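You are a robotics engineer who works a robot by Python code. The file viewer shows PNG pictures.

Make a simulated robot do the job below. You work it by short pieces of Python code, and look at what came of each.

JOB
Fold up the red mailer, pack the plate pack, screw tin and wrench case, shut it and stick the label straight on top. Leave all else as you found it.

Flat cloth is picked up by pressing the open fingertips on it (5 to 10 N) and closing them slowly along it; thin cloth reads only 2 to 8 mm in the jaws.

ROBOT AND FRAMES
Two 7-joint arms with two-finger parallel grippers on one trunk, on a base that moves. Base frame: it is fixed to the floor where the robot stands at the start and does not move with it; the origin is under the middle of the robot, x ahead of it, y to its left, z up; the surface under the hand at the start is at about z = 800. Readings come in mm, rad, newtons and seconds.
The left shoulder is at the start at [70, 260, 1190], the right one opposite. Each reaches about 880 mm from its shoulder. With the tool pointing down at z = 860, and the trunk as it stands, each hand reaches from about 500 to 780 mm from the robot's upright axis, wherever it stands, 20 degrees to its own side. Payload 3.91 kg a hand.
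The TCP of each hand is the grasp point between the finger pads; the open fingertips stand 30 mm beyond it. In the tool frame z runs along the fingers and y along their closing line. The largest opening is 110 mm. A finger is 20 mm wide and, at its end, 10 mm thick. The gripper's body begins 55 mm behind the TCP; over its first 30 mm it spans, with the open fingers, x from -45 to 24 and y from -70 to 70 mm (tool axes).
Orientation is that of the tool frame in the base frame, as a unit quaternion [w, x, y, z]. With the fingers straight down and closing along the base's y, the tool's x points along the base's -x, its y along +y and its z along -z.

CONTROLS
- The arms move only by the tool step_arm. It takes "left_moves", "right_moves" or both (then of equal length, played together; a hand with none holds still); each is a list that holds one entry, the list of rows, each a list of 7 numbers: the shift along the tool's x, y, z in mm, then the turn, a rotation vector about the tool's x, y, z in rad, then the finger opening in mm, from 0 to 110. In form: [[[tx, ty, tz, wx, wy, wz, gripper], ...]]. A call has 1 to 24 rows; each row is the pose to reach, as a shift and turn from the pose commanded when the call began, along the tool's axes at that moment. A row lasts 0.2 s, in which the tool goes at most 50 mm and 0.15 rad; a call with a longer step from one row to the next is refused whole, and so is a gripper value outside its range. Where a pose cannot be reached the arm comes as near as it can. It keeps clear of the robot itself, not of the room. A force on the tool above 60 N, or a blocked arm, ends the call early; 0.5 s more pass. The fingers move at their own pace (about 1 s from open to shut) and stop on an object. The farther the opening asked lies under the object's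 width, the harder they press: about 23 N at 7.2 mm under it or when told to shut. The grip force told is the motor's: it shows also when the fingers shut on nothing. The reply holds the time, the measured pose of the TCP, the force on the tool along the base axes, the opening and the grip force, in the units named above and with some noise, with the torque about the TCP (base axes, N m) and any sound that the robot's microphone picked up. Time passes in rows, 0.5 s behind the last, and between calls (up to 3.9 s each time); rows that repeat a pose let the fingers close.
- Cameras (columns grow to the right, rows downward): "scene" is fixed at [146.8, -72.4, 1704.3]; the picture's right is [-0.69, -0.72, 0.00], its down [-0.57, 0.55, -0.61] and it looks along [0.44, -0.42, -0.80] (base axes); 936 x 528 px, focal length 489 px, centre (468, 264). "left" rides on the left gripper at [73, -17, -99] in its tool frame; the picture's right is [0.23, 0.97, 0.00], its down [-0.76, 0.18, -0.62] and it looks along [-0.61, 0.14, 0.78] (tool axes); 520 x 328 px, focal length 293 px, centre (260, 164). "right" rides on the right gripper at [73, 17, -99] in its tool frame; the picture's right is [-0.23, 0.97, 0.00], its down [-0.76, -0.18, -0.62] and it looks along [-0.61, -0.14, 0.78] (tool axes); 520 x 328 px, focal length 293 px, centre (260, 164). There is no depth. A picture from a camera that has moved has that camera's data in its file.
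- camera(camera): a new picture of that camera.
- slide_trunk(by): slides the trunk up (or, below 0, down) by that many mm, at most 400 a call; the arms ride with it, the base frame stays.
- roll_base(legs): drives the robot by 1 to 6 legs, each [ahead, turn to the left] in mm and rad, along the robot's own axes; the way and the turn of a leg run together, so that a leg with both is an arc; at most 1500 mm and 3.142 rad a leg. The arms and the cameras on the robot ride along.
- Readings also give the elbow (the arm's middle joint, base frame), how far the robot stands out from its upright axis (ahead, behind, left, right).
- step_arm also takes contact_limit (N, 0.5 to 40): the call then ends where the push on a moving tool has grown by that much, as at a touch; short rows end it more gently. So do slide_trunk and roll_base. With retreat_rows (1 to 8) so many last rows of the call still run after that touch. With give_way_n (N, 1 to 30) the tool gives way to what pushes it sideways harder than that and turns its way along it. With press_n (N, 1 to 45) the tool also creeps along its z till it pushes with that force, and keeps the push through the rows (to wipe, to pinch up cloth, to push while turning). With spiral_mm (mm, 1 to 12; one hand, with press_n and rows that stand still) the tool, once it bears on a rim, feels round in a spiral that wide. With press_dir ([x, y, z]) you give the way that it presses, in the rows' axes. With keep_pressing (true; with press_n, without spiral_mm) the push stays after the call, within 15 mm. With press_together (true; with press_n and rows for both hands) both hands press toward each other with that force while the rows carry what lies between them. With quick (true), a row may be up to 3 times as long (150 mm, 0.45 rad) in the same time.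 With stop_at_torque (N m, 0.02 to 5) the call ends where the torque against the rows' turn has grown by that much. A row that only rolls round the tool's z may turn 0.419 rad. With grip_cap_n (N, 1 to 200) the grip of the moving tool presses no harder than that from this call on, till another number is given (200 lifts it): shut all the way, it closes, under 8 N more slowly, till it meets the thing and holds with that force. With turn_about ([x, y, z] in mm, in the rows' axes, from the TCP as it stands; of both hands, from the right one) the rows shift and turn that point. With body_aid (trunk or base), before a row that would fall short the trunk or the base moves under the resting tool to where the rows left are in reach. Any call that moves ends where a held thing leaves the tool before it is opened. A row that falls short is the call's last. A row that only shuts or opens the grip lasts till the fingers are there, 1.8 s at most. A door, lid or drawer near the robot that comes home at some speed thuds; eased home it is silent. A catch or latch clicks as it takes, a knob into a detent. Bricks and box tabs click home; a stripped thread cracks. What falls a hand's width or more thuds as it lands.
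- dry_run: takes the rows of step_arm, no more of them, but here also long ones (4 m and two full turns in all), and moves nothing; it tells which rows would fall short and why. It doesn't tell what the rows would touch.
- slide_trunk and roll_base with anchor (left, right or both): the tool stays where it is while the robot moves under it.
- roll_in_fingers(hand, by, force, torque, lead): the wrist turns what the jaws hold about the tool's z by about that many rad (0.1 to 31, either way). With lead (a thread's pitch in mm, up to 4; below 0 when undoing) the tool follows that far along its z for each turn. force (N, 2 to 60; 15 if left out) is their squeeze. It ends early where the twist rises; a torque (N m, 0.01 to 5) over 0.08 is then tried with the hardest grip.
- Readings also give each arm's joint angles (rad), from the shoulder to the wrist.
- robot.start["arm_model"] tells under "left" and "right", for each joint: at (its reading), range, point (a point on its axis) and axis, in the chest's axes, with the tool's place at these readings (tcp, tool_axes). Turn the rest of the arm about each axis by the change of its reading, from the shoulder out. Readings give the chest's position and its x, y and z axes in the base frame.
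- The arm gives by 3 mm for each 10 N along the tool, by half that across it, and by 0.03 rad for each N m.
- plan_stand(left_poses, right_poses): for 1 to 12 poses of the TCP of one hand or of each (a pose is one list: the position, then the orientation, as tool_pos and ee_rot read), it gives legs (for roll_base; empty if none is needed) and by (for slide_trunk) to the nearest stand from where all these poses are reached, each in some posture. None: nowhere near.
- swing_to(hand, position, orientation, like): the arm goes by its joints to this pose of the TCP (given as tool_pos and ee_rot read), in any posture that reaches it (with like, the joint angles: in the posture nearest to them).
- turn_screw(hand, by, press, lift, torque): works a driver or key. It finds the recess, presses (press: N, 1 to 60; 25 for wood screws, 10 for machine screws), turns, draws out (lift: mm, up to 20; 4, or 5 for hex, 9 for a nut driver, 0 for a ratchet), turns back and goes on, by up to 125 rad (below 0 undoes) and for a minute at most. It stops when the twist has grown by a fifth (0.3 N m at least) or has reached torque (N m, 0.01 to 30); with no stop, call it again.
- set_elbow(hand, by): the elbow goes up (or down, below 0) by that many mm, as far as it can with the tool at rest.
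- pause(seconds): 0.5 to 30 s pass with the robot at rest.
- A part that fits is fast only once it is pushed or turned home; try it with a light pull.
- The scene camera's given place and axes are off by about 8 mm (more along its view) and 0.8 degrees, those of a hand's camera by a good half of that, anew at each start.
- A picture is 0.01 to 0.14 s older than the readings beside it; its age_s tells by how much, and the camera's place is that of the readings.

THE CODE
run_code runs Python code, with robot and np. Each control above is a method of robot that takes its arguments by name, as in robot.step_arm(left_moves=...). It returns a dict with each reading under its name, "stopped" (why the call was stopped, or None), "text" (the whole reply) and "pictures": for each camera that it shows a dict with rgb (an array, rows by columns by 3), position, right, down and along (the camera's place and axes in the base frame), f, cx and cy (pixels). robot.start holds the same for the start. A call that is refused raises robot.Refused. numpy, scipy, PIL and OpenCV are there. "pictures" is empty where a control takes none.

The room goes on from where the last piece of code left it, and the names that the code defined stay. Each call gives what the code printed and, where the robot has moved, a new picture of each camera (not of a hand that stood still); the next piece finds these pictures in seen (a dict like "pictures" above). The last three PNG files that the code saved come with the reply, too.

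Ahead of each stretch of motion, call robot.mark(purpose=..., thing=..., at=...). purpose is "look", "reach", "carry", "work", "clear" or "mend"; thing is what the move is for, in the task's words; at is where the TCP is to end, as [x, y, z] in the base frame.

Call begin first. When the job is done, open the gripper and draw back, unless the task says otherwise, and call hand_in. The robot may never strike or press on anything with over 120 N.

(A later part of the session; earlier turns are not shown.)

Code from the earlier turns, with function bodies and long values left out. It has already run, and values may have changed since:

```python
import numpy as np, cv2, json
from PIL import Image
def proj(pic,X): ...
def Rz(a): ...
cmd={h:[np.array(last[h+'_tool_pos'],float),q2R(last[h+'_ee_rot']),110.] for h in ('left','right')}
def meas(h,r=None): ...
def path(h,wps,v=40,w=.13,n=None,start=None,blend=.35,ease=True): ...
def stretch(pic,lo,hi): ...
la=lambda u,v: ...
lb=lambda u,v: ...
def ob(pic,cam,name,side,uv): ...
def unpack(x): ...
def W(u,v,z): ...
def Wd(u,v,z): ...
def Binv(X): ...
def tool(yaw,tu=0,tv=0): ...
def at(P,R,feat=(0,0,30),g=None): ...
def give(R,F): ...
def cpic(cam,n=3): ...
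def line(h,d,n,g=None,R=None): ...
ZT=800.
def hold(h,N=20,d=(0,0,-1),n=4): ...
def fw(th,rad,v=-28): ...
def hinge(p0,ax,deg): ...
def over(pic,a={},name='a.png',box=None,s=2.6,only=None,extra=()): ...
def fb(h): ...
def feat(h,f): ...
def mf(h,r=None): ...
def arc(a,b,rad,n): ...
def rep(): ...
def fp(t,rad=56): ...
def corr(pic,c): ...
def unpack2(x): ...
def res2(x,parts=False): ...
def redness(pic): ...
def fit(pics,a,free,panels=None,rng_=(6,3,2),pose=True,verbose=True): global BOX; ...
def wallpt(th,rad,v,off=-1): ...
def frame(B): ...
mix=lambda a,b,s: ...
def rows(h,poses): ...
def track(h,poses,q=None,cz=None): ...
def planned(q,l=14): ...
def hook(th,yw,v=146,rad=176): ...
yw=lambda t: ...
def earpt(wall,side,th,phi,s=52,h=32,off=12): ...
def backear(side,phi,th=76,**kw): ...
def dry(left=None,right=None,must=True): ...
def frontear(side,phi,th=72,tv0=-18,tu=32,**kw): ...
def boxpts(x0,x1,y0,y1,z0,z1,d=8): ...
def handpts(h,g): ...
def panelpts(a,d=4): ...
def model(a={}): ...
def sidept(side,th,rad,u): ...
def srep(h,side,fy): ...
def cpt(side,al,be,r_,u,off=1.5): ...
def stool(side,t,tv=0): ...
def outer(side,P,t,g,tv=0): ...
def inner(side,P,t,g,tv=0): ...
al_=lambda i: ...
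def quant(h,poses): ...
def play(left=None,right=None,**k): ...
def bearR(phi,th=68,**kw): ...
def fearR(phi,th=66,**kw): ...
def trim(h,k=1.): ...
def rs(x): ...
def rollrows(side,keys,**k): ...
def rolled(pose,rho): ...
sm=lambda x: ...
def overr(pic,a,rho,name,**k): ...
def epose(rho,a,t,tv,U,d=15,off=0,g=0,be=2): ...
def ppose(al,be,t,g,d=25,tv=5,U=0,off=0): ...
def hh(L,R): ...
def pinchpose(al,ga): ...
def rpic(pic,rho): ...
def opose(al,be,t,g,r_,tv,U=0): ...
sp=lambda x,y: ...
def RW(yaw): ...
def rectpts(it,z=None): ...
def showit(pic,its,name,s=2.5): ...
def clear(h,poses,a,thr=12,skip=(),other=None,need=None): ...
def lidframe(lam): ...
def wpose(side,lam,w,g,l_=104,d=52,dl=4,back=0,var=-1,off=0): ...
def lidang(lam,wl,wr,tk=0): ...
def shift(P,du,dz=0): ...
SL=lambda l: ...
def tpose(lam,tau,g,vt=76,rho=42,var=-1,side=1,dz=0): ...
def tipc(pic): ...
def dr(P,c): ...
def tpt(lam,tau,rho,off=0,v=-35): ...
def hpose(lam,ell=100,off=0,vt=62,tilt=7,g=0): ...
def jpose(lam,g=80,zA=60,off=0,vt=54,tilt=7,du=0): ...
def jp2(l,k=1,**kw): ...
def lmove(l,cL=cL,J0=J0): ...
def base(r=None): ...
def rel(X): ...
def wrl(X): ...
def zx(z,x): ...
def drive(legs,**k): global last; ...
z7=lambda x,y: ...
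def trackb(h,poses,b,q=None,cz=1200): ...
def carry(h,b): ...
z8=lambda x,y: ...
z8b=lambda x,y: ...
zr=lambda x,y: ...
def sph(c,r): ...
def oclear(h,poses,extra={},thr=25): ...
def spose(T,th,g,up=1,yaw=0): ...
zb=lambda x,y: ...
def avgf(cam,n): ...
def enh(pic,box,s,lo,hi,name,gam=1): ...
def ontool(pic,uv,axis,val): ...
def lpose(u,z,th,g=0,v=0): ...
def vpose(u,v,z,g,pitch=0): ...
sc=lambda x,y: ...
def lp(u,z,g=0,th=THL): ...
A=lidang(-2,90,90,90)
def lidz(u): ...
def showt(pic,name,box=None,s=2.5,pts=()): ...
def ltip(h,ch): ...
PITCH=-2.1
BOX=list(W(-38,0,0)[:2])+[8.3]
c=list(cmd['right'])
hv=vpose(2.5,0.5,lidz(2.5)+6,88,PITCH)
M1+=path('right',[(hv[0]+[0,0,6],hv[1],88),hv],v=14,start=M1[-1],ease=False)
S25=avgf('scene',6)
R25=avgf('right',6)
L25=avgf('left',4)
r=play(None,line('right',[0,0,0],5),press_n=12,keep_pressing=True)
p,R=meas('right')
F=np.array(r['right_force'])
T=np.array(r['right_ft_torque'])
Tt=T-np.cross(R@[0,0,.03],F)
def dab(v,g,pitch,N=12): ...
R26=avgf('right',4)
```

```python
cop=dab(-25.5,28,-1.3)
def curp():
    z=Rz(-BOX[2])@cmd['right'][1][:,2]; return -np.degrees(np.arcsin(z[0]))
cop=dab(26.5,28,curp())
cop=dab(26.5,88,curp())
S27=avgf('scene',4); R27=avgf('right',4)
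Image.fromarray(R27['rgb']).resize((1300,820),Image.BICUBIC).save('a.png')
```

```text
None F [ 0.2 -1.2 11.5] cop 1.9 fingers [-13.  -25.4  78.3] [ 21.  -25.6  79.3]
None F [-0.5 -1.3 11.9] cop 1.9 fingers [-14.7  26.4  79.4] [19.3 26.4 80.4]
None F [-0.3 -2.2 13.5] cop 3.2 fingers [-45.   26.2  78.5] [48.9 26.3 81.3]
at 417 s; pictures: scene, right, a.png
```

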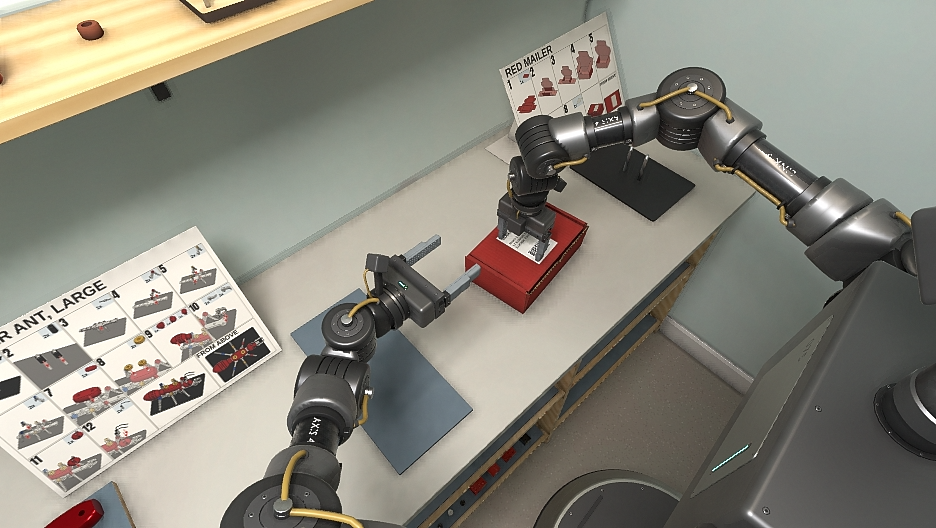

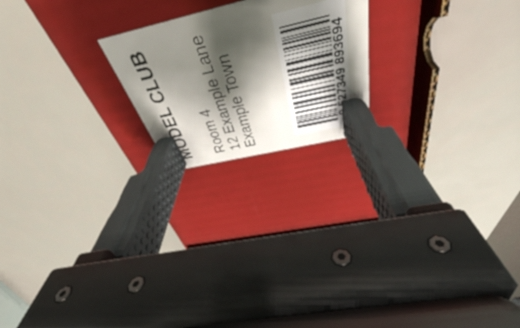

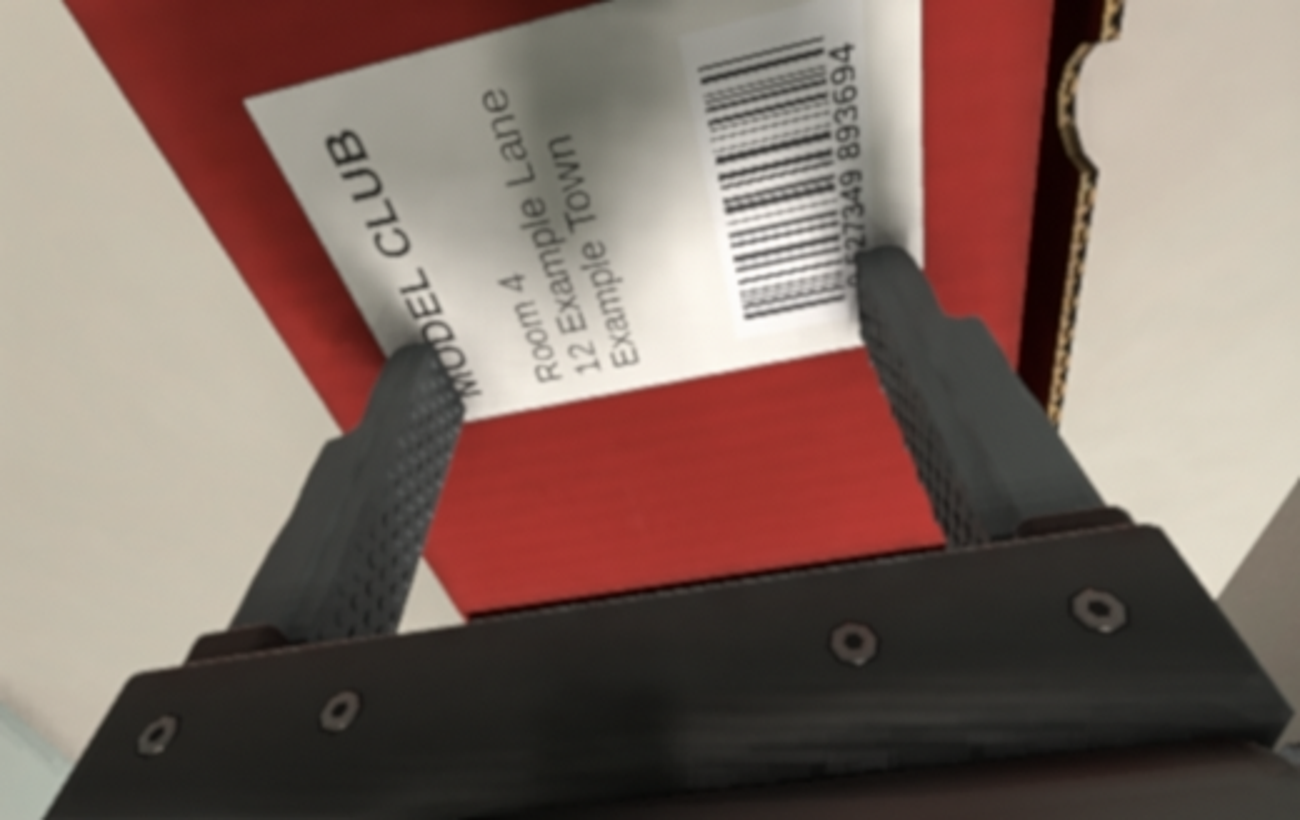

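```python
c=list(cmd['right'])
OUT=path('right',[(c[0]+[0,0,45],None,95),(np.array([520,-740,1050.]),None,100)],v=28)
dry(None,OUT)
robot.mark(purpose='clear',thing='red mailer with label',at=list(map(float,OUT[-1][0])))
r=play(None,OUT)
S28=avgf('scene',10); R28=avgf('right',6); L28=avgf('left',6)
fit([S28,R28,L28],A,[],panels=('front','back','sL','sR','base'))
# top view of the lid from the scene picture
us=np.arange(100,-100,-.2); vs=np.arange(140,-140,-.2); U_,V_=np.meshgrid(us,vs,indexing='ij')
def topv(pic):
    X=np.stack([U_,V_,80.9-(80.9-U_)*.032],-1).reshape(-1,3)@Rz(BOX[2]).T+np.r_[BOX[:2],ZT]
    q=proj(pic,X).reshape(*U_.shape,2).astype(np.float32)-.5
    return cv2.remap(pic['rgb'],q[...,0],q[...,1],cv2.INTER_CUBIC)
tv_=topv(S28); Image.fromarray(tv_).resize((980,700)).save('a.png')
for nm,pic in (('scene',S28),('right',R28)):
    t_=topv(pic); m=((t_[...,1]>150)&(np.abs(U_)<70)&(np.abs(V_)<60)).astype(np.uint8); m=cv2.morphologyEx(m,cv2.MORPH_CLOSE,np.ones((41,41),np.uint8))
    cs_=max(cv2.findContours(m,cv2.RETR_EXTERNAL,cv2.CHAIN_APPROX_NONE)[0],key=cv2.contourArea); (cx,cy),(w_,h_),an=cv2.minAreaRect(cs_)
    print(nm,'label centre u,v',round(100-cy*.2,1),round(140-cx*.2,1),'size',round(w_*.2,1),round(h_*.2,1),'angle',round((an+45)%90-45,2))
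Image.fromarray(R28['rgb']).resize((1300,820),Image.BICUBIC).save('b.png')
Image.fromarray(S28['rgb']).crop((440,170,610,320)).resize((1020,900),Image.LANCZOS).save('c.png')
```

```text
DRY every row is in reach
t 419.0 stopped: None
  left [ 505.8 -366.8 1088.3] err [ 0.9 -2.7 -1.7] 0.009 F [0.0, -0.4, 0.9] T [0.0, -0.03, 0.01] gap 79.9 0.1 q [ 1.67  0.59 -2.16  1.55  0.53  0.63 -1.49]
  right [ 522.8 -739.7 1046.6] err [ 2.8  0.3 -3.4] 0.008 F [-0.3, -0.1, 0.1] T [-0.01, -0.01, -0.01] gap 99.6 0.1 q [ 2.08  0.56 -2.15  1.52 -1.29  0.43  0.81]
   right joints allow a turn about the tool's z of : [2.094, -3.84]
fit [ 550.9 -646.9    8.1] {'front': 85.8, 'back': 89.0, 'lid': 93.0, 'wL': 90, 'eBL': 90.0, 'eFL': 90.0, 'sL': 90.0, 'iL': 180.0, 'eBR': 90.0, 'eFR': 90.0, 'tuck': 90, 'sR': 90.0, 'iR': 180.0, 'wR': 90} n [218, 99, 129] med 0.64
scene label centre u,v 2.0 3.5 size 114.5 77.3 angle -0.61
right label centre u,v 2.9 2.6 size 115.2 77.5 angle -0.53
at 419 s; pictures: scene, right, a.png, b.png, c.png
```

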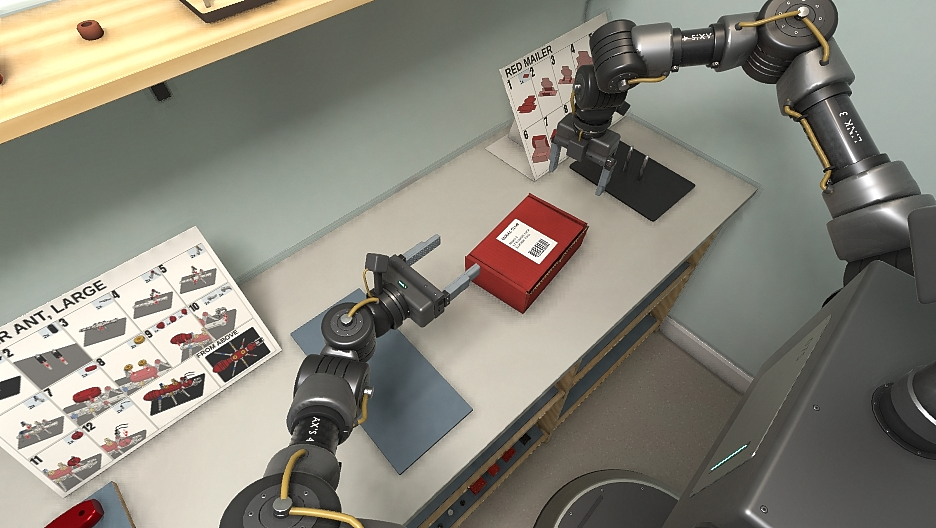

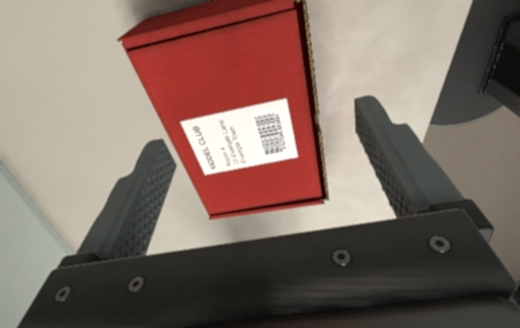

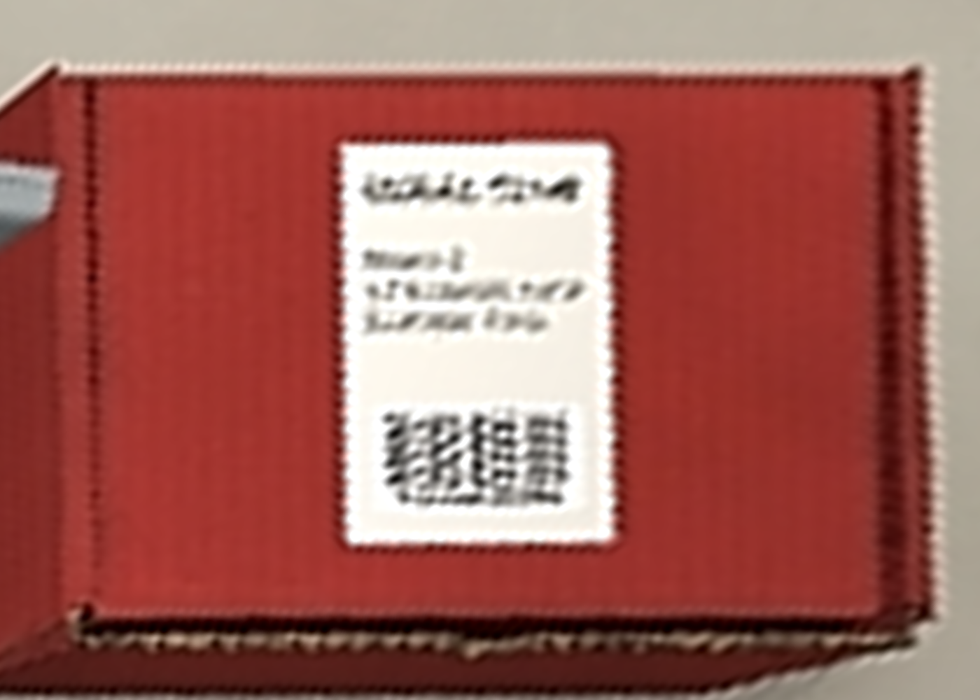

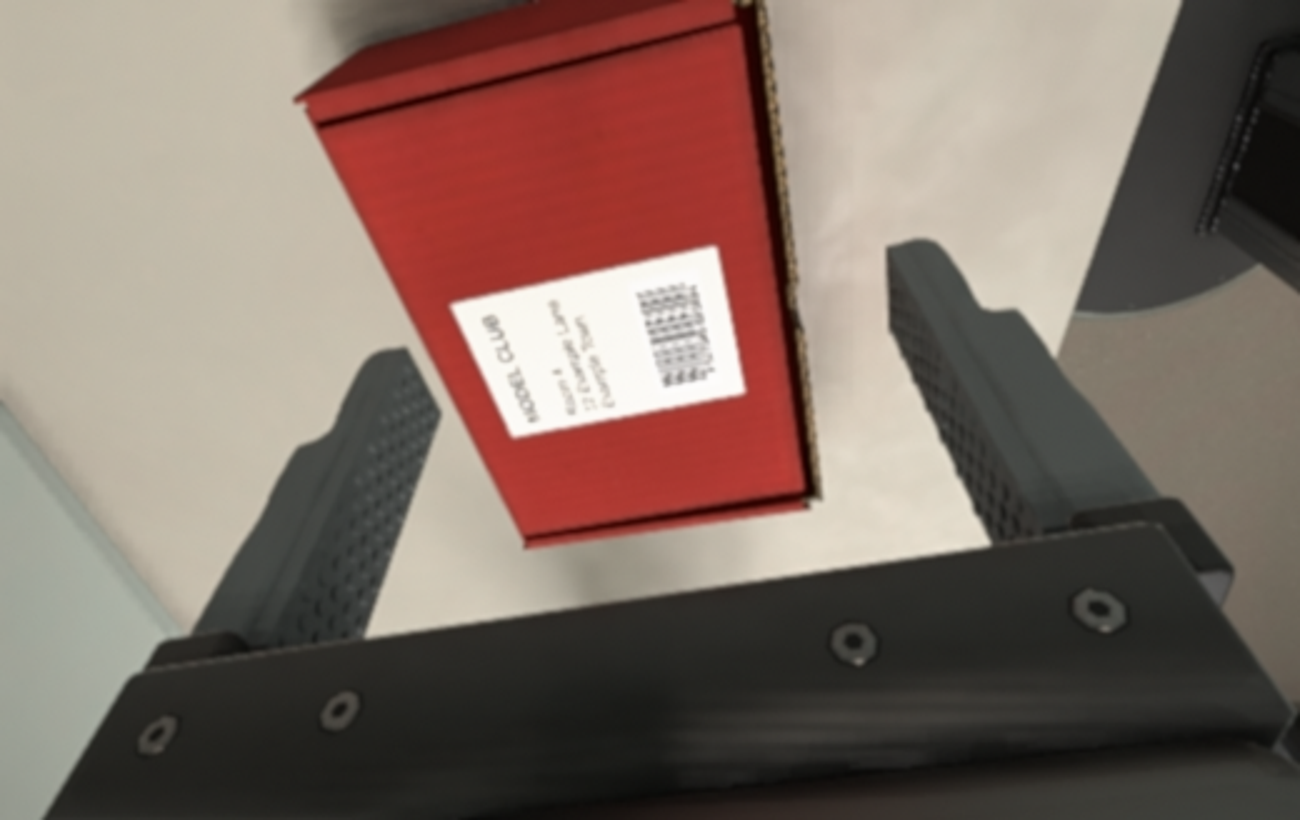

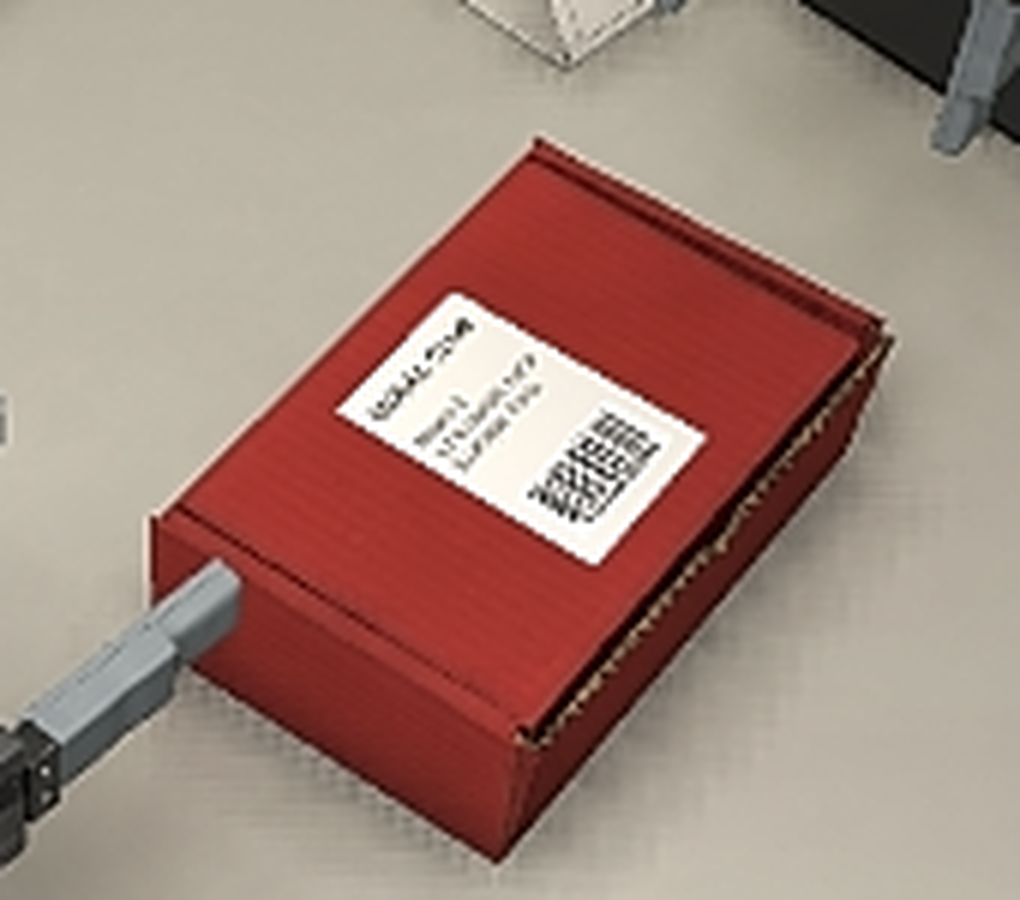

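Request:
hand_in()

```text
Handed in.
```

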